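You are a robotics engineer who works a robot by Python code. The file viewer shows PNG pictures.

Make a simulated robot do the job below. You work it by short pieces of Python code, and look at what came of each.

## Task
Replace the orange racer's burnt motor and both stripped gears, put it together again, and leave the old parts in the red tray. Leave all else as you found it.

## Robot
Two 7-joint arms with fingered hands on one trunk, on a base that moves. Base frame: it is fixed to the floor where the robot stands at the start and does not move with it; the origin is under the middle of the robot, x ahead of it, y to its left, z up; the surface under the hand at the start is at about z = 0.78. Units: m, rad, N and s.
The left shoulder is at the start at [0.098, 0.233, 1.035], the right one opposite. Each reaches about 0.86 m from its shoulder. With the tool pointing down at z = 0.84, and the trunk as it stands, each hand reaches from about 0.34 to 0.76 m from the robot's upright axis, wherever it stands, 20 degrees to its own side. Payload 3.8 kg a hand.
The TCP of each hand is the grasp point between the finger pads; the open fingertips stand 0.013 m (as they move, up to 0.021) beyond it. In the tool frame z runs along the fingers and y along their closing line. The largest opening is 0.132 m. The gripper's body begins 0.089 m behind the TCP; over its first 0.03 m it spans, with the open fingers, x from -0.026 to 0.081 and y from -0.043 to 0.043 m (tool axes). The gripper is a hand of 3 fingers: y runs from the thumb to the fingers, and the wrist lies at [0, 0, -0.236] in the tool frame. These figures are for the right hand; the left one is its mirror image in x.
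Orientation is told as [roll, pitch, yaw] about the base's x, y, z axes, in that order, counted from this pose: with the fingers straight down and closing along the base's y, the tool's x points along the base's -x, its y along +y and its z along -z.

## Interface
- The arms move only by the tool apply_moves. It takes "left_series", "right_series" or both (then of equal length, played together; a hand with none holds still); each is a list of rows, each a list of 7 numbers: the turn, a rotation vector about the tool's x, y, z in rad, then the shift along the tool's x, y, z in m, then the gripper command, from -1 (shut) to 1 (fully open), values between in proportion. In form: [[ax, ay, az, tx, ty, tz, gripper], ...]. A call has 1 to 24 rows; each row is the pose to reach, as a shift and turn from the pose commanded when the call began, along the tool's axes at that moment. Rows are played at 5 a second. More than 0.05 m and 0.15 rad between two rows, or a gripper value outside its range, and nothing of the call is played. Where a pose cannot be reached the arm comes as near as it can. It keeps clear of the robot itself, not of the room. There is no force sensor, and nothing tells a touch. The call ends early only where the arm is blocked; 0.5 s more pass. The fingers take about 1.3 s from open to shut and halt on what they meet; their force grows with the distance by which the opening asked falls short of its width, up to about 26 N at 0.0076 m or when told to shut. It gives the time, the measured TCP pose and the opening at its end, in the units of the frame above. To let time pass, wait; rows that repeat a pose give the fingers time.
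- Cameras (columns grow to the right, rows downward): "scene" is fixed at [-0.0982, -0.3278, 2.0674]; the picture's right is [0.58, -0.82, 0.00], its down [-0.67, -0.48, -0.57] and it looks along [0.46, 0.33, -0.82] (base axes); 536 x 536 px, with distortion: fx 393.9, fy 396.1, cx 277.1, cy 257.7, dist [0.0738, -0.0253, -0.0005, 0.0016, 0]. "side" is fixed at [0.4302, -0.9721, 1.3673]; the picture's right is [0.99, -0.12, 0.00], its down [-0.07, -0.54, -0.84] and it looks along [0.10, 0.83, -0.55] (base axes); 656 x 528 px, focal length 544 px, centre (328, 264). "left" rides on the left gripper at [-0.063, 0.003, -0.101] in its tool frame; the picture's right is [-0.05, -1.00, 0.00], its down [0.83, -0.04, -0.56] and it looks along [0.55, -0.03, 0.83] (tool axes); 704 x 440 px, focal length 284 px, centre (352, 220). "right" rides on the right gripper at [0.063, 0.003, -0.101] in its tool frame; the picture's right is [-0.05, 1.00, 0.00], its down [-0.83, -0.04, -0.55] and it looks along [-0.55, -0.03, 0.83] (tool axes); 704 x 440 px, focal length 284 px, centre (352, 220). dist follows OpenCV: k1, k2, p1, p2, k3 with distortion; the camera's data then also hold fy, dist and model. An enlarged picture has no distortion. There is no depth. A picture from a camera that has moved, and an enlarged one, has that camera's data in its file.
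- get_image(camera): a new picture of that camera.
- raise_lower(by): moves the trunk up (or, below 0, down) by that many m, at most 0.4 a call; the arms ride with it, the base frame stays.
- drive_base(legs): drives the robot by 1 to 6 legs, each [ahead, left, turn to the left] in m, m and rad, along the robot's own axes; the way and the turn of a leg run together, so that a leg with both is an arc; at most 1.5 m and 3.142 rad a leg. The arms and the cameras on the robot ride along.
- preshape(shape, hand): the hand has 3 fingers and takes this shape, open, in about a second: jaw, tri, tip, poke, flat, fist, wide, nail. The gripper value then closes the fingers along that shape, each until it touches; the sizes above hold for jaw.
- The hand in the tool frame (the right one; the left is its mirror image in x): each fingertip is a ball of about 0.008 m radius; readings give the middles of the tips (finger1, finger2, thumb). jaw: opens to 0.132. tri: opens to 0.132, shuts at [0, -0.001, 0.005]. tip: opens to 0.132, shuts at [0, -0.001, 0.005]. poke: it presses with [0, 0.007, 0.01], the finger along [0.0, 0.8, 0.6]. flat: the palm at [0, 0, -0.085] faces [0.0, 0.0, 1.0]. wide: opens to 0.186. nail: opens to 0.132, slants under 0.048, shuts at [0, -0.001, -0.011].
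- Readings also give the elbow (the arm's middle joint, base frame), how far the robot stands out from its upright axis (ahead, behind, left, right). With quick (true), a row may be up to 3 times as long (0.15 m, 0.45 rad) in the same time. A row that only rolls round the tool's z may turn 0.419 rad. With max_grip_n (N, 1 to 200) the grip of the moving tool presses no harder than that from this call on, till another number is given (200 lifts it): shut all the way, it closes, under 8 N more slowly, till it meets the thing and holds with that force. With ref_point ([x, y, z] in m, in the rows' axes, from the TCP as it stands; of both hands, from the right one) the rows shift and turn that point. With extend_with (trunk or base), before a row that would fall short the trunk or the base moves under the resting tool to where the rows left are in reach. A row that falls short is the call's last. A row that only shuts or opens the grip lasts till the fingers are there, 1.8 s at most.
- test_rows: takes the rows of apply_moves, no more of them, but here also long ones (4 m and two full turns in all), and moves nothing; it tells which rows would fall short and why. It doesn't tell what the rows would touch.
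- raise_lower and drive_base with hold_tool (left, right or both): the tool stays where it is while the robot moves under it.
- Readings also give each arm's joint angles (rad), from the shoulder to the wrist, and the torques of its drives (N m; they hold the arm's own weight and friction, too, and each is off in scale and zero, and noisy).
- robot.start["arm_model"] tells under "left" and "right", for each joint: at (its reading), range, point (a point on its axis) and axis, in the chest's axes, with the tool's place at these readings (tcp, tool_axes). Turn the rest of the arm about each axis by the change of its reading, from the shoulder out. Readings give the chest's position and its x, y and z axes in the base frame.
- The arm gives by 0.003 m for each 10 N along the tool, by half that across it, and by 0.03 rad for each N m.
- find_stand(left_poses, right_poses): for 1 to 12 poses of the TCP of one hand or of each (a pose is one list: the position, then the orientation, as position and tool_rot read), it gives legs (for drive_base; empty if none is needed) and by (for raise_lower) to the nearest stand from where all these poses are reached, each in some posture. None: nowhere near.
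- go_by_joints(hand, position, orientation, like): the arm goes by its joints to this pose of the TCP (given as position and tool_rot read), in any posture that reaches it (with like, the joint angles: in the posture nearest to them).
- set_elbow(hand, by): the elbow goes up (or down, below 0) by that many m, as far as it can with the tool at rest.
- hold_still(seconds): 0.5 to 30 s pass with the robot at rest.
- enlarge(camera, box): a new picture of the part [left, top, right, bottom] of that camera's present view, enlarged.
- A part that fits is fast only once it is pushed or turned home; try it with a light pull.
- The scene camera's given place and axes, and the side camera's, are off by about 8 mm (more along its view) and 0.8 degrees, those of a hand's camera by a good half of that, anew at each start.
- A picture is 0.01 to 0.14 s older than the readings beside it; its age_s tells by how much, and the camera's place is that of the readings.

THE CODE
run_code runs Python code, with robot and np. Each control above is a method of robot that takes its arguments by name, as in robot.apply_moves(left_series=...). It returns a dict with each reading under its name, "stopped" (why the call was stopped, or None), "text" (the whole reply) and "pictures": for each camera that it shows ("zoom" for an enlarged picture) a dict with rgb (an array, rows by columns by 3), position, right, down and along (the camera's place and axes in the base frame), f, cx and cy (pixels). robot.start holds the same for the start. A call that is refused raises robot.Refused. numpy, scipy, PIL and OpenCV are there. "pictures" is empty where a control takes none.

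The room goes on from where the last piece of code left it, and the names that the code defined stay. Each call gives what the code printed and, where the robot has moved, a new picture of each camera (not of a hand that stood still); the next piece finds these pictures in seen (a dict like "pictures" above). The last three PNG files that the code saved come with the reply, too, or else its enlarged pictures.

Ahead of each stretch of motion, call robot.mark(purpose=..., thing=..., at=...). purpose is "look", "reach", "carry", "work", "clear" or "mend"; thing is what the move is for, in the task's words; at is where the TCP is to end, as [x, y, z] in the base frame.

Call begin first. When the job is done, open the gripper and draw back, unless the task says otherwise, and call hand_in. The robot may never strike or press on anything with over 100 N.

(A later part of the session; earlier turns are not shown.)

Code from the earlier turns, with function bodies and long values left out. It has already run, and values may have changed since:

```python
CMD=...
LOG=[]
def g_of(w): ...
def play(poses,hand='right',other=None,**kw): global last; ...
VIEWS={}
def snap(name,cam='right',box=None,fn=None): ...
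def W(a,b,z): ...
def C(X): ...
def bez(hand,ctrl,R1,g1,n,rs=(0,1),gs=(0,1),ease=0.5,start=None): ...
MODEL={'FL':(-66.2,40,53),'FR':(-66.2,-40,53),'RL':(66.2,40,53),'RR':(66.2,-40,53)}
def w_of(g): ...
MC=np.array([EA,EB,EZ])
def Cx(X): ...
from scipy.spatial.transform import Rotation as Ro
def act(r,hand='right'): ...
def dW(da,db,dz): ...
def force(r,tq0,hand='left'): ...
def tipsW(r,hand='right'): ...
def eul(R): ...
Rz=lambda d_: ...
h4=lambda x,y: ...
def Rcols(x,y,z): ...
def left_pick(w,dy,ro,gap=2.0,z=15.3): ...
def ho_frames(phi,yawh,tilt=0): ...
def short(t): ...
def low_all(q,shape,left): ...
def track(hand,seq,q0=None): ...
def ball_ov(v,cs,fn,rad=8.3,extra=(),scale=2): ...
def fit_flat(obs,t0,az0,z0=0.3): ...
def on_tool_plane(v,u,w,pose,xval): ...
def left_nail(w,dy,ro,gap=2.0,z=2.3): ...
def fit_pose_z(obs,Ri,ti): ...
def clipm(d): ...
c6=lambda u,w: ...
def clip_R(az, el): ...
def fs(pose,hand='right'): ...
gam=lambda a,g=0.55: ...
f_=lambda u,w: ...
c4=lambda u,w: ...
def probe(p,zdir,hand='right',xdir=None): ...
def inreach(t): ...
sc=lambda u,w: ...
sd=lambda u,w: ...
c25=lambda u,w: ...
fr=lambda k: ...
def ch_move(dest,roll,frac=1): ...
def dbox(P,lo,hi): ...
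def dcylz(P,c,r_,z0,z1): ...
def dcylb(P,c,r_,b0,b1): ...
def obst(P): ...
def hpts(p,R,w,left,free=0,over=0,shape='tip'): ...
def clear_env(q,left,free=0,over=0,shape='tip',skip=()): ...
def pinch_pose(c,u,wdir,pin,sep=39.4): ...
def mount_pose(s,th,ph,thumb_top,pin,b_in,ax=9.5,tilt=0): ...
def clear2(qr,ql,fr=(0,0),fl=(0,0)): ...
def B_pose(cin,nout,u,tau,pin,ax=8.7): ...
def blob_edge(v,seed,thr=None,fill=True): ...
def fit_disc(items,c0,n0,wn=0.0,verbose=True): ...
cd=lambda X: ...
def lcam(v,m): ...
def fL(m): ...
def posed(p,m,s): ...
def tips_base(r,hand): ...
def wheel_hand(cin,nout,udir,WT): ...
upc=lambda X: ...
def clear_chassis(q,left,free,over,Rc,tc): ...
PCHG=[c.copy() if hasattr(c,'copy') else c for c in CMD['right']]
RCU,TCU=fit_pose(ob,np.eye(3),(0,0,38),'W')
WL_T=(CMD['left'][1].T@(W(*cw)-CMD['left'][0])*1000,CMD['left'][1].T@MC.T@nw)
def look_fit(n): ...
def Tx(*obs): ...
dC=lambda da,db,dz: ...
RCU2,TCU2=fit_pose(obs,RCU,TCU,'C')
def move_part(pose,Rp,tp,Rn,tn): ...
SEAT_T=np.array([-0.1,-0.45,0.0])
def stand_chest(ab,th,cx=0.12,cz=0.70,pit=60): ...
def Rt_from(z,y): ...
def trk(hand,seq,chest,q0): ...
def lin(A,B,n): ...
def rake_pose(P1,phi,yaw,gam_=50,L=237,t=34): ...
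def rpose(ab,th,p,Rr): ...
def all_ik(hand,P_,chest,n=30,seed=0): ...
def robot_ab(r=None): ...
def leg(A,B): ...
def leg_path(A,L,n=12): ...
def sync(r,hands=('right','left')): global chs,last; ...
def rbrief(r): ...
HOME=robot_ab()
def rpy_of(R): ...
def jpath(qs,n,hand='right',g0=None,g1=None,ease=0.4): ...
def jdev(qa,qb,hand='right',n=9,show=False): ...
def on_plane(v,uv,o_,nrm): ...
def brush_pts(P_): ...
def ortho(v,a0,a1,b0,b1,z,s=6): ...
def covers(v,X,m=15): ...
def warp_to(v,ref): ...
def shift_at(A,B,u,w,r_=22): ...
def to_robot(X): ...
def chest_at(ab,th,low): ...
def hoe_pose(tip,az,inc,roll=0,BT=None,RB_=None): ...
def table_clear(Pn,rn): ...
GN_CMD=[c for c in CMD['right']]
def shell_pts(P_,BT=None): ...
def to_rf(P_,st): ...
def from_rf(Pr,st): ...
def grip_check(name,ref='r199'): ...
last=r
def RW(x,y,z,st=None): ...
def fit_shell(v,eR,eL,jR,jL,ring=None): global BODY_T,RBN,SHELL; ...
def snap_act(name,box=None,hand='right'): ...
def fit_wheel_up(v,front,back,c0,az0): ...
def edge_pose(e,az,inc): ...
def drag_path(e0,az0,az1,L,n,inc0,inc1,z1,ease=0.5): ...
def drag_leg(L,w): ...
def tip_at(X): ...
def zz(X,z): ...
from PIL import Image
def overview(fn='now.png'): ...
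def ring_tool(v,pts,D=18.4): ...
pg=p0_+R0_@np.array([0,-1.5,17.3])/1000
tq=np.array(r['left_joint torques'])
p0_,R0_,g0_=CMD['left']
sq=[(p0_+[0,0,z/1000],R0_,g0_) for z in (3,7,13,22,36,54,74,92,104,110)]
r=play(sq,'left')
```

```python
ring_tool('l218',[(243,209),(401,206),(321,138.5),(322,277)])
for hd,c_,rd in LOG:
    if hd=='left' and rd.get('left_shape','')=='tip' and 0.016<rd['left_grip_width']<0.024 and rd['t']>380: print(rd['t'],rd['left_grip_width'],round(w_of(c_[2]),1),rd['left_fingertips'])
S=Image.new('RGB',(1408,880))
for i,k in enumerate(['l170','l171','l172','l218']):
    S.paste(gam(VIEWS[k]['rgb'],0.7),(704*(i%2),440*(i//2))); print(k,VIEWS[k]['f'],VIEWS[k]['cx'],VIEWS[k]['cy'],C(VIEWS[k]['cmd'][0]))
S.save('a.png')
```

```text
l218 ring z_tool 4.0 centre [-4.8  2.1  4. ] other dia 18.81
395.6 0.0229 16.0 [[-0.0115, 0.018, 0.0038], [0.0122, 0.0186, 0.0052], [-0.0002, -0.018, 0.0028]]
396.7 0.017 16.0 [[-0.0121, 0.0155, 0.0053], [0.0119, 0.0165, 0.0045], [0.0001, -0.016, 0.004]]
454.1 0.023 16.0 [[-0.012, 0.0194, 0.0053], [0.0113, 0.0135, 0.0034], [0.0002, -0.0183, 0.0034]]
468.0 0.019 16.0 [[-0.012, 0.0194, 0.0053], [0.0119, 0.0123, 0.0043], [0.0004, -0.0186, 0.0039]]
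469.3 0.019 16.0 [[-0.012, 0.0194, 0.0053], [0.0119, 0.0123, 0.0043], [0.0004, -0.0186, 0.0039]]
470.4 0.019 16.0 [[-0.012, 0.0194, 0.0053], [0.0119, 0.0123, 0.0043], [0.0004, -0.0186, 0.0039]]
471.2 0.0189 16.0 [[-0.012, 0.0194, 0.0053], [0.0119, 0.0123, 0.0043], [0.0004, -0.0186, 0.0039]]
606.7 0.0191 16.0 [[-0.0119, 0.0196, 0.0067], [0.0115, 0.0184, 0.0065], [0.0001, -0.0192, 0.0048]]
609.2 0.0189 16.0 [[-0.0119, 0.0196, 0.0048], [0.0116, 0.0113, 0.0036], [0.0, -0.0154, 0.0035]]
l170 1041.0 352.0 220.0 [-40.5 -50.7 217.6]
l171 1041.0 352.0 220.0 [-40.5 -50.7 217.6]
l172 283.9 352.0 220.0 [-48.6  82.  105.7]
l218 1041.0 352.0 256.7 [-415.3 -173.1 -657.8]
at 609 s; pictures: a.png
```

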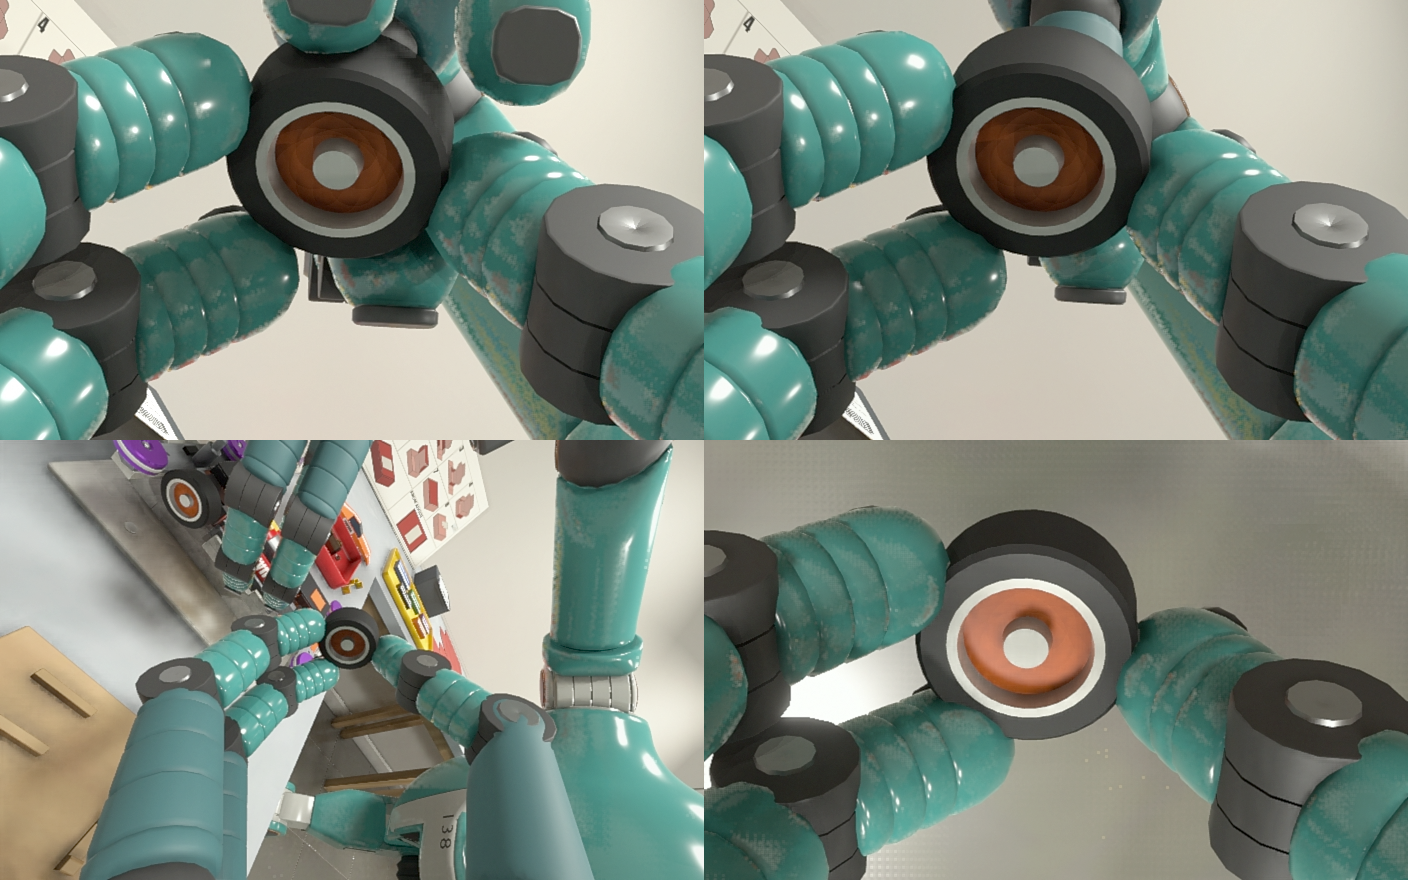

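```python
for hd,c_,rd in LOG[-4:]:
    print(rd['t'],np.round(c_[0]*1000,1),rd['left_position'],rd['left_fingertips'],rd['left_joint torques'],rd['chest position'],rd['trunk travel left (down, up)'])
print(LOG[-3][2]['text'])
print(force(LOG[-3][2],np.array(LOG[-4][2]['left_joint torques'])), force(LOG[-2][2],np.array(LOG[-4][2]['left_joint torques'])))
```

```text
605.0 [  84.1 -190.5   29.5] [0.0841, -0.1919, 0.0293] [[-0.0118, 0.0229, 0.0051], [0.0113, 0.0219, 0.0047], [-0.0004, -0.0242, 0.0037]] [9.61, 4.25, 1.95, 1.16, -0.18, -0.12, 0.02] [-0.1408, 0.069, 0.7095] [0.001, 0.482]
606.0 [  82.7 -191.    12.2] [0.0818, -0.1927, 0.0146] [[-0.0118, 0.0229, 0.0051], [0.0113, 0.0219, 0.0047], [0.0002, -0.0238, 0.0041]] [8.79, 4.03, 1.92, 0.06, -0.36, -0.23, 0.09] [-0.1409, 0.0692, 0.7096] [0.001, 0.482]
606.7 [  82.7 -191.    12.2] [0.0813, -0.1932, 0.0151] [[-0.0119, 0.0196, 0.0067], [0.0115, 0.0184, 0.0065], [0.0001, -0.0192, 0.0048]] [8.96, 4.83, 1.4, 0.25, -0.22, -0.2, -0.07] [-0.141, 0.0692, 0.7096] [0.001, 0.482]
609.2 [  82.7 -191.   122.2] [0.0829, -0.1923, 0.1219] [[-0.0119, 0.0196, 0.0048], [0.0116, 0.0113, 0.0036], [0.0, -0.0154, 0.0035]] [9.4, 5.61, 2.79, 1.86, -0.11, 0.06, 0.1] [-0.1402, 0.0699, 0.7102] [0.001, 0.482]
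t: 606.0
left_position: [0.0818, -0.1927, 0.0146]
left_tool_rot: [0.003, 0.002, -1.178]
left_grip_width: 0.0295
left_shape: tip
left_fingertips: [[-0.0118, 0.0229, 0.0051], [0.0113, 0.0219, 0.0047], [0.0002, -0.0238, 0.0041]]
left_joint angles: [1.55, 0.595, -1.682, 1.215, -2.232, 0.827, -0.209]
left_joint torques: [8.79, 4.03, 1.92, 0.06, -0.36, -0.23, 0.09]
left_elbow: [0.2413, -0.0567, 0.4627]
right_position: [-0.4159, -0.3303, 0.2202]
right_tool_rot: [0.22, -0.673, -2.082]
right_grip_width: 0.0289
right_shape: tip
right_fingertips: [[0.0125, 0.026, 0.0052], [-0.0119, 0.018, 0.0043], [-0.0001, -0.022, 0.0039]]
right_joint angles: [0.22, -0.051, 0.405, 2.236, -0.049, -0.949, -0.99]
right_joint torques: [-1.97, 0.68, -0.1, 8.64, -0.09, 0.57, 0.02]
right_elbow: [-0.4152, 0.1172, 0.4121]
left joints allow a turn about the tool's z of: [3.316, -3.84]
trunk travel left (down, up): [0.001, 0.482]
robot x, y, heading: [-0.1898, 0.1865, -1.181]
stands out: [0.546, 0.294, 0.381, 0.448]
chest position: [-0.1409, 0.0692, 0.7096]
chest axes: [[0.2581, -0.6238, -0.7377], [0.924, 0.3823, 0.0001], [0.282, -0.6817, 0.6751]]
[ 0.4 -2.3 -7. ] [ 0.9 -0.6 -4.1]
at 609 s; pictures: none, as the robot has not moved
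```

```python
def ring_edge(v,c,r0,r1,n=72):
    from scipy.ndimage import map_coordinates
    g=VIEWS[v]['rgb'].astype(float).min(2); out=[]
    for t in np.linspace(0,2*np.pi,n,endpoint=False):
        rr=np.arange(r0,r1,0.1); pr=map_coordinates(g,[c[1]+rr*np.sin(t)*c[2],c[0]+rr*np.cos(t)],order=1); k=pr.argmax(); lo=np.median(pr[min(k+90,len(pr)-10):][:60]); th=(pr[k]+lo)/2
        j=k+np.argmax(pr[k:]<th); out.append([c[0]+rr[j]*np.cos(t),c[1]+rr[j]*np.sin(t)*c[2]])
    return np.array(out)
def disc_tool(v,E,r_=9.2,n0=(0,0,-1),c0=(-5,0,5)):
    p=VIEWS[v]; pa,Ra=p['cmd'][:2]
    c,n=fit_disc([(v,E,r_,0)],Cx(pa+Ra@np.array(c0)/1000),MC@Ra@np.array(n0,float),verbose=False)
    ct=Ra.T@(W(*c)-pa)*1000; nt=Ra.T@MC.T@n; print(v,'tool',np.round(ct,2),np.round(nt,3),'table',np.round(c,1)); return ct,nt
for v,c,r0,r1,z in (('l215',(358,255,0.97),95,135,100),('l216',(319,171,0.89),72,105,19),('l217',(335,204,0.86),66,96,3),('l218',(322,207,0.88),66,96,3),('l170',(336,166,0.84),66,96,3),('l171',(335,165,0.84),66,96,3)):
    disc_tool(v,ring_edge(v,c,r0,r1),c0=(-5,0,z))
```

```text
l215 tool [  3.77  -4.67 100.23] [-0.002  0.011 -1.   ] table [-411.3 -176.4 -770.5]
l216 tool [-4.36 -1.5  19.56] [ 0.007 -0.003 -1.   ] table [-412.5 -176.4 -770.1]
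l217 tool [-5.12  1.95  2.05] [ 0.007 -0.002 -1.   ] table [-410.5 -175.7 -769.8]
l218 tool [-5.26  2.16  2.92] [-0.021  0.07  -0.997] table [-410.2 -175.7 -660.7]
l170 tool [-5.14  1.97  2.13] [ 0.053  0.153 -0.987] table [-35.3 -51.9 220.3]
l171 tool [-4.29  3.54  1.66] [ 0.018  0.126 -0.992] table [-35.  -52.3 218.5]
at 609 s; pictures: none, as the robot has not moved
```

```python
snap('l218b','left'); p=VIEWS['l218b']; pa,Ra=act(last,'left'); Rc_=np.c_[p['right'],p['down'],p['along']]
LM_R=Ra.T@Rc_; LM_P=Ra.T@(np.array(p['position'])-pa); print(LM_P)
def left_tool(v):
    p=VIEWS[v]; Rc_=np.c_[p['right'],p['down'],p['along']]; Ra=Rc_@LM_R.T; return np.array(p['position'])-Ra@LM_P,Ra
def disc_tool(v,E,r_=9.2,n0=(0,0,-1),c0=(-5,0,5)):
    pa,Ra=left_tool(v)
    c,n=fit_disc([(v,E,r_,0)],Cx(pa+Ra@np.array(c0)/1000),MC@Ra@np.array(n0,float),verbose=False)
    ct=Ra.T@(W(*c)-pa)*1000; nt=Ra.T@MC.T@n; print(v,'tool',np.round(ct,2),np.round(nt,3),'table',np.round(c,1)); return ct,nt
tips={'l217':LOG[-2][2]['left_fingertips'],'l218':LOG[-1][2]['left_fingertips'],'l170':[[-0.012, 0.0194, 0.0053], [0.0113, 0.0135, 0.0034], [0.0002, -0.0183, 0.0034]],'l171':[[-0.012, 0.0194, 0.0053], [0.0119, 0.0123, 0.0043], [0.0004, -0.0186, 0.0039]]}
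for v,c,r0,r1,z in (('l217',(335,204,0.86),66,96,3),('l218',(322,207,0.88),66,96,3),('l170',(336,166,0.84),66,96,3),('l171',(335,165,0.84),66,96,3)):
    ct,nt=disc_tool(v,ring_edge(v,c,r0,r1),c0=(-5,0,z))
    for t_ in np.array(tips[v])*1000:
        d=t_-ct; print('    depth',round(float(-d@nt),1),'radial',round(float(np.linalg.norm(d-nt*(d@nt))),1))
```

```text
[-0.063  0.003 -0.101]
l217 tool [-4.01  0.79  3.5 ] [ 0.008  0.003 -1.   ] table [-410.5 -175.7 -769.8]
    depth 3.2 radial 20.4
    depth 2.8 radial 23.5
    depth 1.3 radial 20.4
l218 tool [-4.02  2.43  2.63] [-0.019  0.073 -0.997] table [-410.2 -175.7 -660.7]
    depth 0.8 radial 19.0
    depth 0.6 radial 18.0
    depth 2.2 radial 18.2
l170 tool [-4.8   0.94  1.71] [ 0.051  0.153 -0.987] table [-35.3 -51.9 220.3]
    depth 1.1 radial 20.1
    depth -1.1 radial 20.5
    depth 4.3 radial 19.5
l171 tool [-4.94  1.29  2.23] [ 0.015  0.13  -0.991] table [-35.  -52.3 218.5]
    depth 0.8 radial 19.7
    depth 0.4 radial 20.2
    depth 4.2 radial 20.2
at 609 s; pictures: none, as the robot has not moved
```

```python
r=robot.hold_still(seconds=2); last=r; print(r['left_fingertips'],r['left_grip_width'],r['right_fingertips'])
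snap('l219','left',[256,150,448,270],'a.png')
ct,nt=disc_tool('l219',ring_edge('l219',(322,207,0.88),66,96),c0=(-5,0,3))
grip_check('r219','r214')
```

```text
[[-0.0118, 0.0193, 0.0049], [0.0125, 0.0113, 0.0049], [0.0005, -0.0163, 0.0047]] 0.0183 [[0.0125, 0.026, 0.0052], [-0.0119, 0.018, 0.0043], [-0.0001, -0.022, 0.0039]]
l219 tool [-4.    1.81  2.64] [-0.009  0.044 -0.999] table [-410.7 -176.  -660.8]
at 611 s; pictures: scene, side, a.png
```

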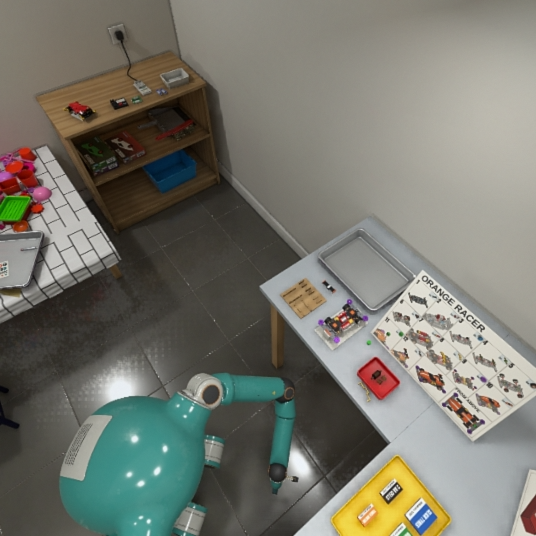

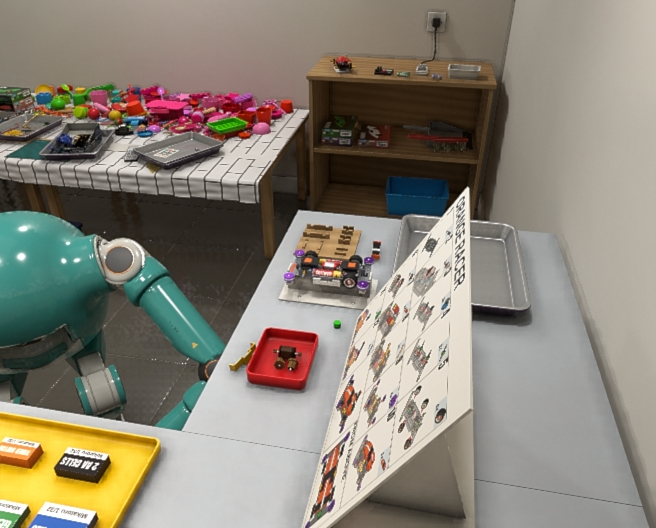

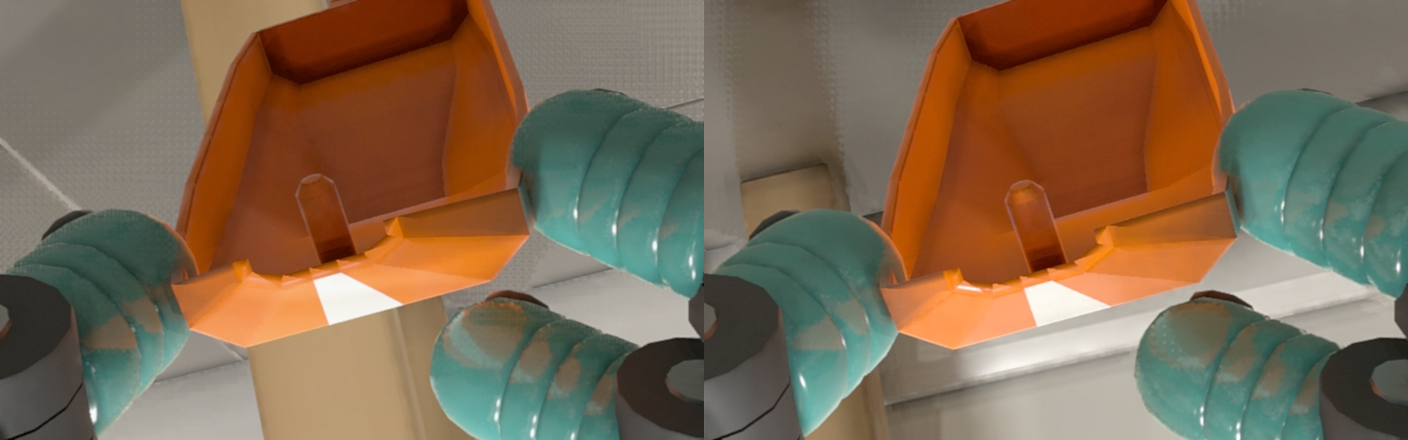

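```python
ks=[k for k,v in globals().items() if not k.startswith('_') and not callable(v)]
print(ks[-330:])
print(PCHG, MODEL, SEAT_T)
for i,(hd,c_,rd) in enumerate(LOG):
    if 455<rd['t']<490: print(i,rd['t'],hd,C(c_[0]),eul(c_[1]) if hd=='right' else np.round(MC@c_[1][:,2],2),round(w_of(c_[2]),1),rd[hd+'_grip_width'],np.round(rd[hd+'_joint angles'],2))
```

```text
['dr', 'rad', 'qN', 'hovN', 'R3', 'T3', 'a3', 'UPM2', 'pl0', 'CVL', 'RcovH', 'topH', 'pLH', 'gripR', 'preR', 'Rh_', 'th_', 'o1b', 'Rh2', 'RGR', 'ct', 'dz', 'pk', 'Rt_', 'Ri', 'ti', 'Rp_', 'tp_', 'CVF_T', 'hp', 'hR', 'seqR', 'LWAIT', 'RLW', 'seqL', 'a_', 'b_', 'tg', 'Rk', 'CVF_UP', 'ob', 'sol', 'RCLT', 'TCLT', 'CLM', 'RCK', 'CLK', 'CL_R', 'LINCL', 'qR0', 'qL0', 'Mlc', 'pick', 'qpick', 'pos', 'Rc_', 'pR', 'RR_', 'RL2', 'qr', 'ql', 'pS', 's1', 's2', 'time', 'pit', 'S_', 'bb', 'S0', 'pts_', 'S_0', 'dirn', 'lo', 'hi', 'm', 'tl', 'RCD', 'TCD', 'RCG', 'CHG', 'R_', 'T_', 'z_', 'aa', 'tt', 'w_', 'c1', 'ax', 'WH1', 'best', 'dl', 'off', 'cs', 'PWA', 'RWA', 'ring', 'p1', 'tqh', 'ball_ov_src', 'WA_T', 'RHO', 'PHO', 'cin', 'nout', 'xr', 'yr', 'out', 'ang', 'tau', 'c3', 'PB', 'RB_', 'wB', 'PB0', 'sl', 'e', 'n_', 'WIN', 'WN', 's_', 'c0_', 'rc', 'LOBS', 'LM_', 'TR', 'errR', 'w2', 'ov_', 'TL', 'zb', 'er', 'es', 'n2', 'RL3', 'WL_T', 'PCH', 'RCHH', 'wch', 'UPCH', 'Rup', 'ud', 'b_in', 'pB', 'RBm', 'qB', 'qo', 'Pc', 'thd', 'PCHG', 'RCU', 'TCU', 'cw', 'nw', 'AXT', 'AXD', 'tqL', 'hc', 'PWH1', 'pN', 'r0', 'POST', 'RCU2', 'TCU2', 'SEAT_T', 'P_lv', 'L_TRAV', 'Ls', 'Rs', 'ta', 'Rb', 'tb', 'tc_', 'P_dn', 'P_mid', 'TH0', 'qn', 'chn', 'zt', 'yt', 'rng', 'chR_', 'P_', 'R_TRAV', 'q_tr', 'ab', 'chS', 'PG', 'Rq', 'CHS_HOME', 'HOME', 'MID', 'SHELF', 'L1', 'L2', 'CHS_LOW', 'ub', 'GRIPB', 'Rg', 'zg', 'back', 'q0', 'PGB', 'qt', 'P0_', 'P1_', 'dev',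 'R1_', 'pts1', 'bmax', 'amin', 'u_', 'qg', 'JP', 'Ltot', 'qm', 'JP1', 'Lt', 'tr', 'dv', 'nrm', 'l_', 'pp', 'GB', 'GB_ACT', 'GBR', 'vb', 'e0', 'BRM', 'BRT', 'tqb', 'i1', 'i2', 'S', 'ch0', 'q4', 'rb', 'BD', 'ref', 'NOSE', 'EL', 'RN', 'wN', 'BODY_LOC', 'BODY_T', 'RBN', 'q_', 'inc', 'P1', 'q_b', 'yaw', 'chs_keep', 'qw', 'Rw_', 'A_', 'M_', 'zN', 'PRE', 'GN', 'GN_ACT', 'GN_CMD', 'SM', 'Rs_', 'ts_', 'P2', 'P3', 'RAKE0', 'RF0', 'tipc', 'CARRY', 'RFC', 'Q_', 'st', 'B_', 'mid1', 'mid2', 'seq2', 'P2a', 'SHELL', 'T1', 'xw', 'err', 'Ea', 'Eb', 'Ec', 'e0_', 'Mb', 'az_now', 'inc_now', 'pth', 'dmin', 'sp', 'hub', 'HUB', 'base_', 'A1', 'A2', 'A3', 'A4', 'A5', 'WH', 'prf', 'Rrf', 'plf', 'Rlf', 'hd_', 'S1', 'Pr', 'sq', 'Pl', 'Pl2', 'sols', 'sr', 'Lg', 'Prr', 'Plr', 'pr_', 'pl_', 'yv', 'u0', 'pb', 'wb', 'p0_', 'R0_', 'g0_', 'tq', 'rd', 'r1', 'LM_R', 'LM_P', 'nt']
[array([ 0.53 , -0.15 ,  0.833]), array([[-0.957,  0.126, -0.263],
       [ 0.107,  0.991,  0.083],
       [ 0.271,  0.051, -0.961]]), -0.3484848484848486] {'FL': (-66.2, 40, 53), 'FR': (-66.2, -40, 53), 'RL': (66.2, 40, 53), 'RR': (66.2, -40, 53), 'cRRr': (52, -11.8, 62.7), 'cRRl': (52, 11.8, 62.7), 'cRFl': (20.4, 11.8, 62.7), 'cRFr': (20.4, -11.8, 62.7)} [-0.1  -0.45  0.  ]
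180 456.0 right [-43.2 -79.6 241.9] [-48.3  -3.2  63.1] 42.0 0.0419 [ 2.3   2.04 -1.6   2.12  2.7  -0.8  -0.17]
181 460.9 right [-1.1 -0.  54.3] [10.5 30.   0.1] 60.0 0.0601 [ 2.22  0.93 -1.76  1.19  2.34 -1.66 -0.82]
182 462.8 right [-1.4  0.5 53.4] [10.5 16.   0. ] 43.0 0.0485 [ 2.32  1.03 -1.8   1.47  2.18 -1.44 -0.66]
183 463.9 right [-1.4  0.5 61.4] [10.5 16.   0. ] 43.0 0.0468 [ 2.33  1.04 -1.8   1.48  2.18 -1.45 -0.65]
184 464.9 right [-0.9  0.3 73.8] [10.3 21.   2.1] 43.0 0.0468 [ 2.31  1.03 -1.76  1.39  2.26 -1.52 -0.72]
185 466.2 right [-0.8 -0.5 91.8] [10.1 22.5 10.2] 43.0 0.0468 [ 2.28  1.12 -1.7   1.42  2.31 -1.49 -0.79]
186 468.0 left [-49.9  52.6  91.4] [ 0.06 -0.97 -0.24] 16.0 0.019 [ 1.34  0.63 -0.56  1.57 -1.11  1.11 -1.61]
187 469.3 left [-49.6  42.2  90.1] [ 0.06 -0.97 -0.24] 16.0 0.019 [ 1.35  0.61 -0.58  1.57 -1.13  1.09 -1.6 ]
188 470.4 left [-49.3  36.2  89.4] [ 0.06 -0.97 -0.24] 16.0 0.019 [ 1.35  0.61 -0.58  1.57 -1.14  1.08 -1.59]
189 471.2 left [-49.4  41.8  90.2] [ 0.06 -0.97 -0.24] 16.0 0.0189 [ 1.35  0.61 -0.58  1.57 -1.13  1.09 -1.6 ]
190 472.5 left [-49.4  40.3  90. ] [ 0.06 -0.97 -0.24] 30.0 0.0282 [ 1.35  0.61 -0.58  1.57 -1.13  1.09 -1.6 ]
191 473.5 left [-49.7  60.1  92.8] [ 0.06 -0.97 -0.24] 30.0 0.0291 [ 1.34  0.64 -0.55  1.56 -1.1   1.12 -1.61]
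192 478.5 right [-0.1 -1.4 66. ] [ 8.9 24.1  2.2] 43.0 0.0461 [ 2.28  1.02 -1.76  1.34  2.3  -1.55 -0.74]
193 480.7 right [ 0.1 -1.8 54.6] [ 8.6 25.3  2.7] 43.0 0.0466 [ 2.25  1.   -1.76  1.31  2.3  -1.56 -0.76]
194 481.9 right [ 0.1 -1.8 54.6] [ 8.6 25.3  2.7] 66.0 0.0654 [ 2.25  1.   -1.76  1.31  2.3  -1.55 -0.76]
195 486.1 right [-116.  -166.9  200. ] [17.4 -0.  -0. ] 66.0 0.0654 [ 2.7   1.74 -1.64  2.22  2.12 -1.72 -0.53]
at 611 s; pictures: none, as the robot has not moved
```

```python
WL2=(np.array([-6.1,1.0,15.3]),np.array([-0.007,0.03,-1.0])/np.linalg.norm([-0.007,0.03,-1.0]))
PR185=LOG[185][1]; print(np.round(TCU2,1),np.round(Ro.from_matrix(RCU2).as_euler('ZYX',degrees=True),1),np.round(TCU,1),np.round(Ro.from_matrix(RCU).as_euler('ZYX',degrees=True),1))
def left_mount(Rc,tc,th,WT,gap=0,side=-1,w=0.016):
    cin=tc+Rc@np.array([-42.1,side*(25.9+gap),49.5]); nout=Rc@[0,side,0]; t=np.radians(th); u=Rc@np.array([np.cos(t),0,-np.sin(t)])
    return wheel_hand(cin,nout,u,WT)+(g_of(w),)
q=left_mount(RCU2,TCU2,41,WL_T,0,+1); print('check vs earlier',C(q[0]),np.degrees(Ro.from_matrix(q[1]@LOG[188][1][1].T).as_rotvec()),clear_chassis(q,True,1,7,RCU2,TCU2),clear2(PR185,q,(1,7),(1,7)))
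for th in range(0,360,15):
    q=left_mount(RCU2,TCU2,th,WL2); qo=(q[0],q[1],g_of(0.028))
    print(th,'cam dir',np.round(-RCU2.T@MC@q[1][:,0],2),clear_chassis(q,True,1,7,RCU2,TCU2),clear_chassis(qo,True,0,0,RCU2,TCU2)[0],clear2(PR185,q,(1,7),(1,7)),clear2(PR185,qo,(1,7),(0,0))[0])
```

```text
[ 0.8  8.4 37.7] [ 0.7 -1.7  8.4] [ 0.3  8.6 38.2] [ 0.8 -0.8  8.2]
check vs earlier [-49.9  41.4  88.4] [-0.038 -0.955 -0.078] [('roller', -1.6), ('nut', 1.0)] (13.3, 0, 15)
0 cam dir [ 0.31 -0.01 -0.95] [('roller', -9.8), ('nut', -5.7)] ('roller', -9.8) (10.6, 31, 17) 6.5
15 cam dir [ 0.06 -0.01 -1.  ] [('roller', -8.4), ('nut', 0.7)] ('roller', -8.7) (11.3, 30, 17) 7.3
30 cam dir [-0.2  -0.01 -0.98] [('roller', -2.6), ('batt', 2.4)] ('roller', -1.4) (11.9, 33, 5) 4.2
45 cam dir [-0.45 -0.01 -0.89] [('roller', 1.3), ('batt', 3.3)] ('batt', 2.5) (9.9, 32, 3) 2.0
60 cam dir [-0.67 -0.01 -0.75] [('batt', 2.5), ('roller', 5.2)] ('batt', 2.4) (9.1, 31, 2) 2.1
75 cam dir [-0.84 -0.01 -0.55] [('batt', 2.0), ('roller', 8.9)] ('batt', 2.4) (9.1, 30, 1) 3.6
90 cam dir [-0.95 -0.01 -0.31] [('batt', 2.0), ('roller', 8.8)] ('batt', 3.3) (9.3, 30, 0) 8.5
105 cam dir [-1.   -0.01 -0.06] [('batt', 2.0), ('roller', 5.2)] ('batt', 6.5) (10.7, 30, 0) 15.1
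120 cam dir [-0.98 -0.01  0.2 ] [('roller', 1.5), ('nut', 2.2)] ('nut', 3.8) (14.0, 30, 0) 22.1
135 cam dir [-0.89 -0.01  0.45] [('roller', -2.5), ('nut', -2.5)] ('nut', -1.7) (17.1, 32, 32) 16.2
150 cam dir [-0.75 -0.01  0.67] [('roller', -6.5), ('nut', -5.6)] ('nut', -7.0) (11.7, 33, 33) 9.4
165 cam dir [-0.55 -0.01  0.84] [('roller', -8.7), ('nut', -7.2)] ('nut', -8.7) (7.9, 32, 33) 4.4
180 cam dir [-0.31 -0.01  0.95] [('roller', -9.8), ('nut', -4.2)] ('roller', -9.8) (6.7, 32, 33) 2.7
195 cam dir [-0.06 -0.01  1.  ] [('roller', -8.5), ('batt', 0.6)] ('roller', -8.8) (7.8, 30, 32) 4.0
210 cam dir [ 0.2  -0.01  0.98] [('nut', -4.4), ('bumper', -3.2)] ('nut', -7.5) (10.8, 30, 32) 7.4
225 cam dir [ 0.45 -0.01  0.89] [('nut', -7.7), ('bumper', -6.5)] ('roller', -8.5) (15.6, 30, 32) 13.3
240 cam dir [ 0.67 -0.01  0.75] [('roller', -9.8), ('nut', -8.7)] ('roller', -8.7) (21.4, 30, 32) 20.0
255 cam dir [ 0.84 -0.01  0.55] [('roller', -9.8), ('bumper', -6.1)] ('roller', -4.3) (27.1, 30, 31) 26.5
270 cam dir [ 0.95 -0.01  0.31] [('roller', -8.0), ('bumper', -1.0)] ('roller', 2.4) (31.2, 31, 15) 32.4
285 cam dir [ 1.   -0.01  0.06] [('roller', -4.9), ('bumper', 4.2)] ('roller', 8.1) (27.1, 31, 15) 29.1
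300 cam dir [ 0.98 -0.01 -0.2 ] [('roller', -0.2), ('nut', 2.3)] ('nut', 4.6) (23.0, 31, 15) 23.4
315 cam dir [ 0.89 -0.01 -0.45] [('nut', -2.8), ('bumper', -2.0)] ('nut', -1.2) (18.4, 32, 17) 17.4
330 cam dir [ 0.75 -0.01 -0.67] [('nut', -7.9), ('bumper', -6.3)] ('nut', -6.9) (14.1, 32, 17) 11.8
345 cam dir [ 0.55 -0.01 -0.84] [('roller', -8.7), ('nut', -8.7)] ('nut', -8.7) (11.4, 32, 18) 7.6
at 611 s; pictures: none, as the robot has not moved
```

```python
for i,(hd,c_,rd) in enumerate(LOG):
    if 540<rd['t']<580: print(i,rd['t'],hd,C(c_[0]),np.round(MC@c_[1][:,2],2),round(w_of(c_[2]),1),np.round(rd[hd+'_joint angles'],2),C(rd[hd+'_elbow']),np.round(robot_ab(rd)))
chH=chest_at(HOME[:2],HOME[2],False)
def held(psi,roll,cen,lift,pit=0):
    Rc=Rz(psi)@Ro.from_euler('YX',[pit,roll],degrees=True).as_matrix(); tc=np.array([cen[0],cen[1],lift+50])-Rc@[0,0,50.]
    Q=MC.T@Rc@RCU2.T@MC
    return Rc,tc,(W(*tc)+Q@(PR185[0]-W(*TCU2)),Q@PR185[1],PR185[2])
q0r=np.array(LOG[182][2]['right_joint angles']); q0l=np.array(LOG[188][2]['left_joint angles'])
for psi in (-100,-120,-140,-160):
    Rc,tc,pr=held(psi,-10,(-20,0),50)
    o=trk('right',lin(tuple(PCHG),held(0,0,(0,0),40)[2],4)+lin(held(0,0,(0,0),40)[2],pr,16),chH,q0r); print('psi',psi,'R',np.round(o[0],2),o[1:3],o[4],o[5])
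    for th in (75,100):
        pl=left_mount(Rc,tc,th,WL2); sols=all_ik('left',pl,chH,10); b_=max(sols,key=lambda o:o[1]) if sols else None
        print('   th',th,C(pl[0]),np.round(b_[0],2),b_[1],b_[4],b_[5],clear2(pr,pl,(1,7),(1,7)),clear_env(pl,True,1,7))
```

```text
204 540.9 right [ -81.3 -337.6   18.2] [ 0.89  0.   -0.45] 43.5 [ 0.45  1.33 -0.    1.91  0.38 -0.78 -0.28] [-545.  -500.9  136.9] [-791.   12.   11.]
205 541.6 right [ -81.3 -337.6   15. ] [ 0.89  0.   -0.45] 43.5 [ 0.45  1.32 -0.01  1.91  0.37 -0.78 -0.28] [-544.1 -496.4  137.2] [-791.   12.   11.]
206 543.1 right [ -81.3 -337.6   16.7] [ 0.89  0.   -0.45] 27.0 [ 0.45  1.33 -0.    1.91  0.38 -0.78 -0.28] [-544.1 -496.4  137.2] [-791.   12.   11.]
207 544.8 right [ -81.3 -329.6   52.7] [ 0.89  0.   -0.45] 27.0 [ 0.47  1.4   0.03  1.95  0.46 -0.84 -0.28] [-539.6 -500.8  161.2] [-791.   12.   11.]
208 547.0 right [-144.4 -355.1  182.4] [ 0.74 -0.16 -0.65] 27.0 [ 0.37  1.67  0.49  2.04  1.04 -1.35 -0.28] [-536.5 -509.4  261.2] [-791.   12.   11.]
209 556.1 right [-530.6 -273.  -294.2] [ 0.11 -0.39 -0.91] 27.0 [-0.31  0.63  0.56  1.5   0.57 -0.94 -0.01] [-805.4  -89.1   65.2] [-863.  372.   22.]
210 572.0 right [ -91.5 -843.1 -653.6] [ 0.16 -0.56 -0.82] 27.0 [ 0.28  0.48  1.18  0.95  0.35 -0.66 -0.67] [-284.5 -488.1 -333.5] [-475. -122.   25.]
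211 574.0 right [ -80.9 -852.7 -689.8] [ 0.1 -0.6 -0.8] 27.0 [ 0.43  0.62  1.21  0.57  0.16 -0.49 -0.51] [-217.2 -493.3 -332.6] [-475. -122.   25.]
212 575.9 right [ -82.9 -829.7 -689.8] [ 0.1 -0.6 -0.8] 27.0 [ 0.41  0.5   1.21  0.79  0.09 -0.59 -0.44] [-246.6 -470.4 -349.8] [-475. -122.   25.]
213 579.1 right [-129.6 -705.  -694.6] [ 0.23 -0.6  -0.77] 27.0 [ 0.3   0.03  1.13  1.4  -0.03 -0.58 -0.48] [-365.7 -373.1 -374.8] [-475. -122.   25.]
psi -100 R [ 2.64  1.38 -2.09  1.93  2.23 -0.88  1.11] (0.32, 0.0) [-137. -357.  400.] [  -8. -100.  319.]
   th 75 [-52.6  44.  111.2] [ 0.79 -0.1  -0.6   2.29 -0.35 -1.22 -2.35] 0.23 [-444.  184.  -72.] [-280.   87.  159.] (9.1, 30, 1) [('roller', 19.1), ('bumper', 29.0), ('bay', 29.3)]
   th 100 [-53.3  42.6 108.9] [ 0.87  0.   -0.66  2.28 -0.37 -1.27 -2.63] 0.23 [-424.  218.  -68.] [-281.   82.  157.] (10.0, 30, 0) [('roller', 18.0), ('bumper', 27.4), ('cover', 29.3)]
psi -120 R [ 2.72  1.4  -2.15  2.06  1.98 -0.78  1.67] (0.24, 0.0) [-147. -363.  410.] [-43. -98. 319.]
   th 75 [-35.6  52.5 111.2] [ 0.91  0.14 -0.38  2.25  0.33 -1.13 -2.54] 0.27 [-410.  270.  -62.] [-235.  170.  159.] (9.1, 30, 1) [('roller', 19.4), ('bumper', 29.4), ('xbar', 32.7)]
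   th 100 [-36.7  51.4 108.9] [ 1.29  0.71 -0.86  2.27  0.14 -0.95 -2.11] 0.24 [-344.  427.   55.] [-237.  167.  157.] (10.0, 30, 0) [('roller', 20.9), ('bumper', 30.5), ('bay', 33.5)]
psi -140 R [ 2.72  1.39 -2.1   2.16  1.7  -0.82  2.29] (0.24, 0.0) [-146. -359.  412.] [-75. -84. 319.]
   th 75 [-16.7  54.7 111.2] [ 1.09  0.46 -0.37  2.02 -2.12  0.9   0.37] 0.5 [-370.  370.   -9.] [-164.  234.  159.] (9.1, 30, 1) [('roller', 29.9), ('batt', 37.3), ('bumper', 39.1)]
   th 100 [-18.1  54.  108.9] [ 1.12  0.54 -0.45  2.03 -2.14  0.82  0.02] 0.48 [-368.  391.    4.] [-167.  231.  157.] (10.0, 30, 0) [('roller', 27.5), ('bumper', 37.6), ('batt', 38.0)]
psi -160 R [ 2.72  1.32 -2.06  2.21  1.53 -0.94  2.83] (0.17, 0.0) [-139. -340.  419.] [-100.  -60.  319.]
   th 75 [  1.8  50.3 111.2] [ 1.63  0.9  -1.08  1.66 -0.7   0.5  -0.58] 0.86 [-306.  458.  164.] [-75. 269. 159.] (9.1, 30, 1) [('batt', 34.3), ('rwheel', 36.7), ('cover', 38.6)]
   th 100 [  0.2  50.1 108.9] [ 1.53  0.85 -0.93  1.67 -0.94  0.55 -0.84] 0.84 [-313.  452.  134.] [-80. 267. 157.] (10.0, 30, 0) [('rwheel', 33.5), ('batt', 35.8), ('cover', 40.4)]
at 611 s; pictures: none, as the robot has not moved
```

```python
st=robot_ab(); Prr=to_rf(CMD['right'],st); Plr=to_rf(CMD['left'],st); qr=np.array(last['right_joint angles']); ql=np.array(last['left_joint angles'])
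# present shell pose in the tool, from the ring tip seen in the right picture
snap('r220','right',[300,120,420,195],'b.png')
Rc_,tc_,prM=held(-140,-10,(-20,0),50); plM=left_mount(Rc_,tc_,95,WL2)
nM=Rc_@[0,-1,0]; LWr=to_rf((plM[0]+dW(*(nM*170))+[0,0,0.04],plM[1]),HOME); print('left wait rf',np.round(LWr[0],3), C(rpose(HOME[:2],HOME[2],*LWr)[0]))
for Sx in ([-860,110,10],[-850,90,5],[-830,120,0],[-840,130,-8]):
    Sx=np.array(Sx,float); chL=chest_at(Sx[:2],Sx[2],True); chU=chest_at(Sx[:2],Sx[2],False)
    a0=rpose(Sx[:2],Sx[2],Prr[0]+[0,0,0.325],Prr[1])+(CMD['right'][2],); b0=rpose(Sx[:2],Sx[2],Plr[0]+[0,0,0.325],Plr[1])+(CMD['left'][2],)
    o=trk('right',[a0]*3,chU,qr); ol=trk('left',[b0]*3,chU,ql)
    print(Sx,'risen R',C(a0[0]),np.round(shell_pts(a0)['tip']),'elb',o[4],'L elb',ol[4],np.round(ol[0],2),ol[1])
    hov=(GN_CMD[0]+dW(-10,8,85),GN_CMD[1],CMD['right'][2])
    sq=bez('right',[W(-400,-200,60),W(-330,-300,200),hov[0]],hov[1],None,24,start=a0)
    q=o[0]
    for k in range(0,24,4):
        o=trk('right',sq[k:k+4],chU,q); q=o[0]; Pn,rn=hpts(sq[k+3][0],sq[k+3][1],27,False); print('    ',C(sq[k+3][0]),'tip',np.round(shell_pts(sq[k+3])['tip']),'elb',o[4],'wr',o[5],o[1:3],min(table_clear(Pn,rn).values()))
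    o=trk('right',lin(hov,tuple(GN_CMD),4),chU,q); print('    put',np.round(o[0],2),o[1:3],'elb',o[4],'wr',o[5])
```

```text
left wait rf [0.466 0.063 0.959] [-125.5  182.4  179. ]
[-860.  110.   10.] risen R [-403.7 -220.9 -235. ] [-326. -249. -311.] elb [-840. -121.  -77.] L elb [-558.  498.   85.] [ 1.51  0.67 -1.67  1.43 -2.02  0.96 -0.27] 0.84
     [-401.1 -218.1 -161.9] tip [-317. -242. -232.] elb [-844. -144.  -75.] wr [-558. -168.    8.] (0.18, 0.0) 129.9
     [-389.1 -223.5  -55.9] tip [-299. -243. -120.] elb [-708. -433.  175.] wr [-554. -187.  100.] (0.0, 7.0) 89.5
     [-350.8 -247.7   58.6] tip [-255. -262.    1.] elb [-711. -430.  313.] wr [-533. -215.  205.] (0.0, 3.9) 93.1
     [-261.7 -289.7  128.5] tip [-162. -298.   77.] elb [-701. -428.  318.] wr [-455. -267.  262.] (0.06, 0.1) 119.5
     [-159.8 -318.4  124.6] tip [ -57. -321.   80.] elb [-634. -405.  323.] wr [-363. -307.  245.] (0.25, 0.0) 100.9
     [ -91.3 -329.6  101.7] tip [  15. -326.   64.] elb [-575. -372.  322.] wr [-302. -330.  209.] (0.24, 0.0) 81.4
    put [-0.95  2.29  0.69  1.28 -0.63 -0.27  1.59] (0.2, 0.1) elb [-527. -332.  309.] wr [-292. -337.  124.]
[-850.   90.    5.] risen R [-424.2 -279.4 -235. ] [-349. -314. -311.] elb [-850. -142.  -77.] L elb [-515.  450.   85.] [ 1.51  0.67 -1.67  1.43 -2.02  0.96 -0.27] 0.84
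     [-417.  -263.  -163.7] tip [-334. -293. -234.] elb [-853. -156.  -76.] wr [-570. -203.    6.] (0.18, 0.0) 94.0
     [-399.1 -250.1  -58.5] tip [-310. -274. -123.] elb [-768. -411.   48.] wr [-558. -204.   96.] (0.0, 10.1) 66.2
     [-355.4 -257.5   57. ] tip [-261. -275.   -1.] elb [-686. -449.  320.] wr [-536. -218.  204.] (0.0, 18.2) 85.1
     [-263.1 -291.   128.3] tip [-164. -302.   77.] elb [-683. -447.  325.] wr [-456. -263.  262.] (0.05, 0.1) 118.7
     [-160.2 -318.4  124.7] tip [ -57. -322.   80.] elb [-625. -423.  327.] wr [-363. -304.  246.] (0.25, 0.0) 101.0
     [ -91.3 -329.6  101.7] tip [  15. -326.   64.] elb [-572. -389.  323.] wr [-302. -330.  209.] (0.24, 0.0) 81.4
    put [-0.98  2.4   0.81  1.29 -0.36 -0.27  1.29] (0.17, 0.1) elb [-530. -355.  304.] wr [-292. -338.  124.]
[-830.  120.    0.] risen R [-438.  -285.1 -235. ] [-366. -326. -311.] elb [-851. -111.  -77.] L elb [-465.  450.   85.] [ 1.51  0.67 -1.67  1.43 -2.02  0.96 -0.27] 0.84
     [-427.7 -267.4 -163.8] tip [-347. -303. -234.] elb [-855. -127.  -76.] wr [-576. -196.    6.] (0.18, 0.0) 96.4
     [-405.5 -252.8  -58.9] tip [-318. -282. -123.] elb [-793. -381.   41.] wr [-564. -197.   96.] (0.0, 7.9) 66.9
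     [-358.2 -258.3   56.4] tip [-264. -280.   -2.] elb [-705. -429.  321.] wr [-538. -211.  203.] (0.0, 15.7) 84.9
     [-264.4 -290.8  128.1] tip [-165. -305.   77.] elb [-696. -426.  327.] wr [-456. -258.  262.] (0.07, 0.1) 118.7
     [-160.7 -318.3  124.8] tip [ -58. -324.   80.] elb [-632. -402.  328.] wr [-363. -301.  246.] (0.25, 0.0) 101.2
     [ -91.3 -329.6  101.7] tip [  15. -326.   64.] elb [-576. -368.  322.] wr [-302. -330.  209.] (0.24, 0.0) 81.4
    put [-1.02  2.46  0.88  1.22 -0.51 -0.22  1.4 ] (0.11, 0.1) elb [-537. -339.  296.] wr [-292. -337.  124.]
[-840.  130.   -8.] risen R [-508.2 -325.7 -235. ] [-443. -376. -311.] elb [-893.  -96.  -77.] L elb [-433.  406.   85.] [ 1.51  0.67 -1.67  1.43 -2.02  0.96 -0.27] 0.84
     [-482.5 -299.4 -166.3] tip [-407. -344. -237.] elb [-890. -108.  -79.] wr [-622. -212.    4.] (0.2, 0.0) 77.5
     [-440.3 -272.4  -64. ] tip [-355. -309. -128.] elb [-836. -171.  -86.] wr [-599. -198.   95.] (0.02, 0.1) 53.6
     [-375.5 -265.    50.1] tip [-283. -293.   -8.] elb [-739. -363.   24.] wr [-552. -206.  196.] (0.0, 2.6) 77.1
     [-273.7 -289.8  126.1] tip [-175. -308.   75.] elb [-662. -372.   73.] wr [-464. -249.  260.] (0.09, 0.1) 118.1
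     [-164.4 -317.7  125.7] tip [ -61. -325.   81.] elb [-614. -353.   88.] wr [-367. -296.  246.] (0.48, 0.0) 102.3
     [ -91.3 -329.6  101.7] tip [  15. -326.   64.] elb [-579. -330.   97.] wr [-302. -330.  209.] (0.87, 0.0) 81.4
    put [ 1.2   0.8  -0.11  1.18  0.75 -0.73 -1.35] (1.13, 0.0) elb [-585. -315.   70.] wr [-292. -338.  124.]
at 611 s; pictures: b.png
```

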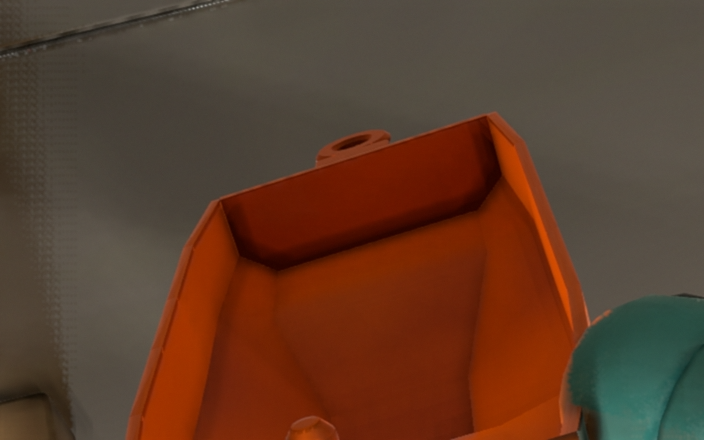

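```python
def up_right(a0,hov,n=24): return bez('right',[W(-300,-230,-190),W(-300,-230,100),W(-300,-270,260),W(-200,-320,200),hov[0]],hov[1],None,n,start=a0,rs=(0.45,1))
for Sx in ([-880,130,0],[-890,110,5],[-900,120,3]):
    Sx=np.array(Sx,float); chU=chest_at(Sx[:2],Sx[2],False)
    a0=rpose(Sx[:2],Sx[2],Prr[0]+[0,0,0.325],Prr[1])+(CMD['right'][2],); b0=rpose(Sx[:2],Sx[2],Plr[0]+[0,0,0.325],Plr[1])+(CMD['left'][2],)
    o=trk('right',[a0]*3,chU,qr); ol=trk('left',[b0]*3,chU,ql)
    print(Sx,'risen R',C(a0[0]),np.round(shell_pts(a0)['tip']),'elb',o[4],'L elb',ol[4],np.round(ol[0],2),ol[1])
    hov=(GN_CMD[0]+dW(-10,8,85),GN_CMD[1],CMD['right'][2])
    sq=up_right(a0,hov); q=o[0]
    for k in range(0,24,3):
        o=trk('right',sq[k:k+3],chU,q); q=o[0]; Pn,rn=hpts(sq[k+2][0],sq[k+2][1],27,False); print('    ',C(sq[k+2][0]),'tip',np.round(shell_pts(sq[k+2])['tip']),'elb',o[4],'wr',o[5],o[1:3],min(table_clear(Pn,rn).values()))
    o=trk('right',lin(hov,tuple(GN_CMD),4),chU,q); print('    put',np.round(o[0],2),o[1:3],'elb',o[4],'wr',o[5])
    lw=rpose(Sx[:2],Sx[2],*LWr); sl=bez('left',[RW(520,160,650,Sx),RW(520,120,900,Sx),lw[0]],lw[1],None,24,start=b0); q=ol[0]
    for k in range(0,24,6):
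        o=trk('left',sl[k:k+6],chU,q); q=o[0]; print('    L',C(sl[k+5][0]),np.round(q,2),o[1:3],'elb',o[4],'wr',o[5])
    print('    L turn',np.degrees(np.linalg.norm(Ro.from_matrix(b0[1].T@lw[1]).as_rotvec())))
```

```text
[-880.  130.    0.] risen R [-488.  -275.1 -235. ] [-416. -316. -311.] elb [-901. -101.  -77.] L elb [-515.  460.   85.] [ 1.51  0.67 -1.67  1.43 -2.02  0.96 -0.27] 0.84
     [-436.7 -262.9 -212.6] tip [-365. -304. -289.] elb [-849. -102.  -89.] wr [-566. -183.  -32.] (0.34, 0.0) 120.9
     [-381.  -250.8 -154.8] tip [-309. -292. -231.] elb [-778. -107.  -92.] wr [-511. -171.   26.] (0.37, 0.0) 111.6
     [-338.6 -245.5  -67.2] tip [-267. -286. -143.] elb [-695. -118.  -76.] wr [-468. -165.  114.] (0.33, 0.0) 84.6
     [-307.5 -249.7   33.8] tip [-231. -288.  -39.] elb [-597.  -51.  -19.] wr [-447. -174.  209.] (0.21, 0.0) 87.3
     [-274.  -266.9  132.5] tip [-187. -296.   68.] elb [-519.  -12.   80.] wr [-437. -206.  292.] (0.22, 0.0) 136.9
     [-203.7 -302.8  176.3] tip [-108. -323.  120.] elb [-485.  -53.  127.] wr [-387. -260.  319.] (0.24, 0.0) 154.4
     [-135.  -323.2  138.6] tip [ -33. -332.   91.] elb [-484.  -86.  119.] wr [-334. -300.  264.] (0.42, 0.0) 112.3
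     [ -91.3 -329.6  101.7] tip [  15. -326.   64.] elb [-487. -117.  110.] wr [-302. -330.  209.] (0.63, 0.0) 81.4
    put [ 1.55  0.29  1.25  1.13  0.08 -1.07 -2.33] (0.68, 0.0) elb [-502. -130.   82.] wr [-292. -338.  124.]
    L [-399.3  257.  -228.9] [ 1.51  1.04 -1.51  1.73 -1.81  0.74 -0.37] (0.79, 0.0) elb [-541.  559.  145.] wr [-411.  336.   -7.]
    L [-377.2  260.5  -71. ] [ 1.51  1.36 -1.28  1.95 -1.36  0.63 -0.57] (0.57, 0.0) elb [-589.  624.  212.] wr [-410.  408.  111.]
    L [-381.1  236.1   86.2] [ 1.49  1.57 -1.04  2.14 -0.97  0.48 -0.6 ] (0.38, 0.0) elb [-633.  653.  257.] wr [-440.  430.  208.]
    L [-414.   192.6  179. ] [ 1.46  1.65 -0.97  2.38 -0.9   0.06 -0.44] (0.13, 0.1) elb [-652.  661.  273.] wr [-502.  406.  227.]
    L turn 84.78907270482877
[-890.  110.    5.] risen R [-464.2 -259.4 -235. ] [-389. -294. -311.] elb [-890. -122.  -77.] L elb [-555.  470.   85.] [ 1.51  0.67 -1.67  1.43 -2.02  0.96 -0.27] 0.84
     [-415.3 -250.8 -209.4] tip [-340. -285. -286.] elb [-839. -125.  -89.] wr [-552. -182.  -29.] (0.35, 0.0) 123.8
     [-366.5 -243.5 -147.2] tip [-291. -278. -223.] elb [-771. -132.  -92.] wr [-503. -175.   33.] (0.38, 0.0) 110.1
     [-330.8 -242.3  -58.7] tip [-255. -277. -135.] elb [-689. -144.  -76.] wr [-467. -174.  122.] (0.29, 0.0) 82.3
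     [-303.6 -249.1   40.8] tip [-224. -281.  -32.] elb [-581.  -36.   -8.] wr [-449. -185.  216.] (0.19, 0.0) 89.0
     [-271.3 -268.   136.9] tip [-183. -293.   72.] elb [-505.    0.  102.] wr [-438. -216.  297.] (0.22, 0.0) 140.0
     [-200.9 -303.9  175.6] tip [-105. -320.  119.] elb [-473.  -42.  143.] wr [-385. -267.  319.] (0.24, 0.0) 153.3
     [-134.  -323.4  137.9] tip [ -32. -330.   91.] elb [-472.  -75.  130.] wr [-333. -304.  263.] (0.42, 0.0) 111.6
     [ -91.3 -329.6  101.7] tip [  15. -326.   64.] elb [-474. -103.  117.] wr [-302. -330.  209.] (0.62, 0.0) 81.4
    put [ 1.57  0.29  1.39  1.22  0.03 -1.11 -2.39] (0.61, 0.0) elb [-490. -116.   85.] wr [-292. -338.  124.]
    L [-422.2  278.4 -228.9] [ 1.51  1.04 -1.51  1.73 -1.81  0.74 -0.37] (0.79, 0.0) elb [-590.  567.  145.] wr [-441.  356.   -7.]
    L [-400.5  283.9  -71. ] [ 1.51  1.36 -1.28  1.95 -1.36  0.63 -0.57] (0.57, 0.0) elb [-644.  628.  212.] wr [-446.  428.  111.]
    L [-402.3  259.2   86.2] [ 1.49  1.57 -1.04  2.14 -0.97  0.48 -0.6 ] (0.38, 0.0) elb [-690.  653.  257.] wr [-478.  447.  208.]
    L [-431.3  212.9  179. ] [ 1.46  1.65 -0.97  2.38 -0.9   0.06 -0.44] (0.13, 0.1) elb [-710.  659.  273.] wr [-538.  418.  227.]
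    L turn 84.7890727048288
[-900.  120.    3.] risen R [-487.4 -264.1 -235. ] [-413. -301. -311.] elb [-909. -112.  -77.] L elb [-553.  468.   85.] [ 1.51  0.67 -1.67  1.43 -2.02  0.96 -0.27] 0.84
     [-435.7 -254.8 -212.3] tip [-362. -292. -288.] elb [-855. -115.  -89.] wr [-569. -182.  -32.] (0.35, 0.0) 124.0
     [-380.2 -245.9 -154. ] tip [-306. -283. -230.] elb [-784. -121.  -92.] wr [-514. -173.   27.] (0.39, 0.0) 112.2
     [-338.1 -243.1  -66.2] tip [-264. -280. -142.] elb [-700. -133.  -75.] wr [-472. -170.  114.] (0.33, 0.0) 83.7
     [-307.2 -248.8   34.6] tip [-229. -283.  -39.] elb [-603.  -62.  -19.] wr [-450. -180.  210.] (0.2, 0.0) 87.5
     [-273.8 -266.8  132.9] tip [-186. -293.   68.] elb [-525.  -17.   82.] wr [-439. -211.  293.] (0.21, 0.0) 137.2
     [-203.5 -302.9  176.3] tip [-108. -320.  120.] elb [-492.  -58.  129.] wr [-388. -264.  319.] (0.24, 0.0) 154.3
     [-134.9 -323.2  138.6] tip [ -33. -331.   91.] elb [-491.  -92.  121.] wr [-334. -302.  264.] (0.43, 0.0) 112.3
     [ -91.3 -329.6  101.7] tip [  15. -326.   64.] elb [-494. -121.  113.] wr [-302. -330.  209.] (0.66, 0.0) 81.4
    put [ 1.54  0.34  1.27  1.09  0.08 -1.04 -2.32] (0.69, 0.0) elb [-508. -135.   85.] wr [-292. -338.  124.]
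    L [-426.6  272.  -228.9] [ 1.51  1.04 -1.51  1.73 -1.81  0.74 -0.37] (0.79, 0.0) elb [-584.  566.  145.] wr [-442.  351.   -7.]
    L [-404.7  276.7  -71. ] [ 1.51  1.36 -1.28  1.95 -1.36  0.63 -0.57] (0.57, 0.0) elb [-636.  629.  212.] wr [-445.  422.  111.]
    L [-407.4  252.    86.2] [ 1.49  1.57 -1.04  2.14 -0.97  0.48 -0.6 ] (0.38, 0.0) elb [-681.  655.  257.] wr [-477.  443.  208.]
    L [-437.9  206.9  179. ] [ 1.46  1.65 -0.97  2.38 -0.9   0.06 -0.44] (0.13, 0.1) elb [-700.  662.  273.] wr [-537.  416.  227.]
    L turn 84.78907270482881
at 611 s; pictures: none, as the robot has not moved
```

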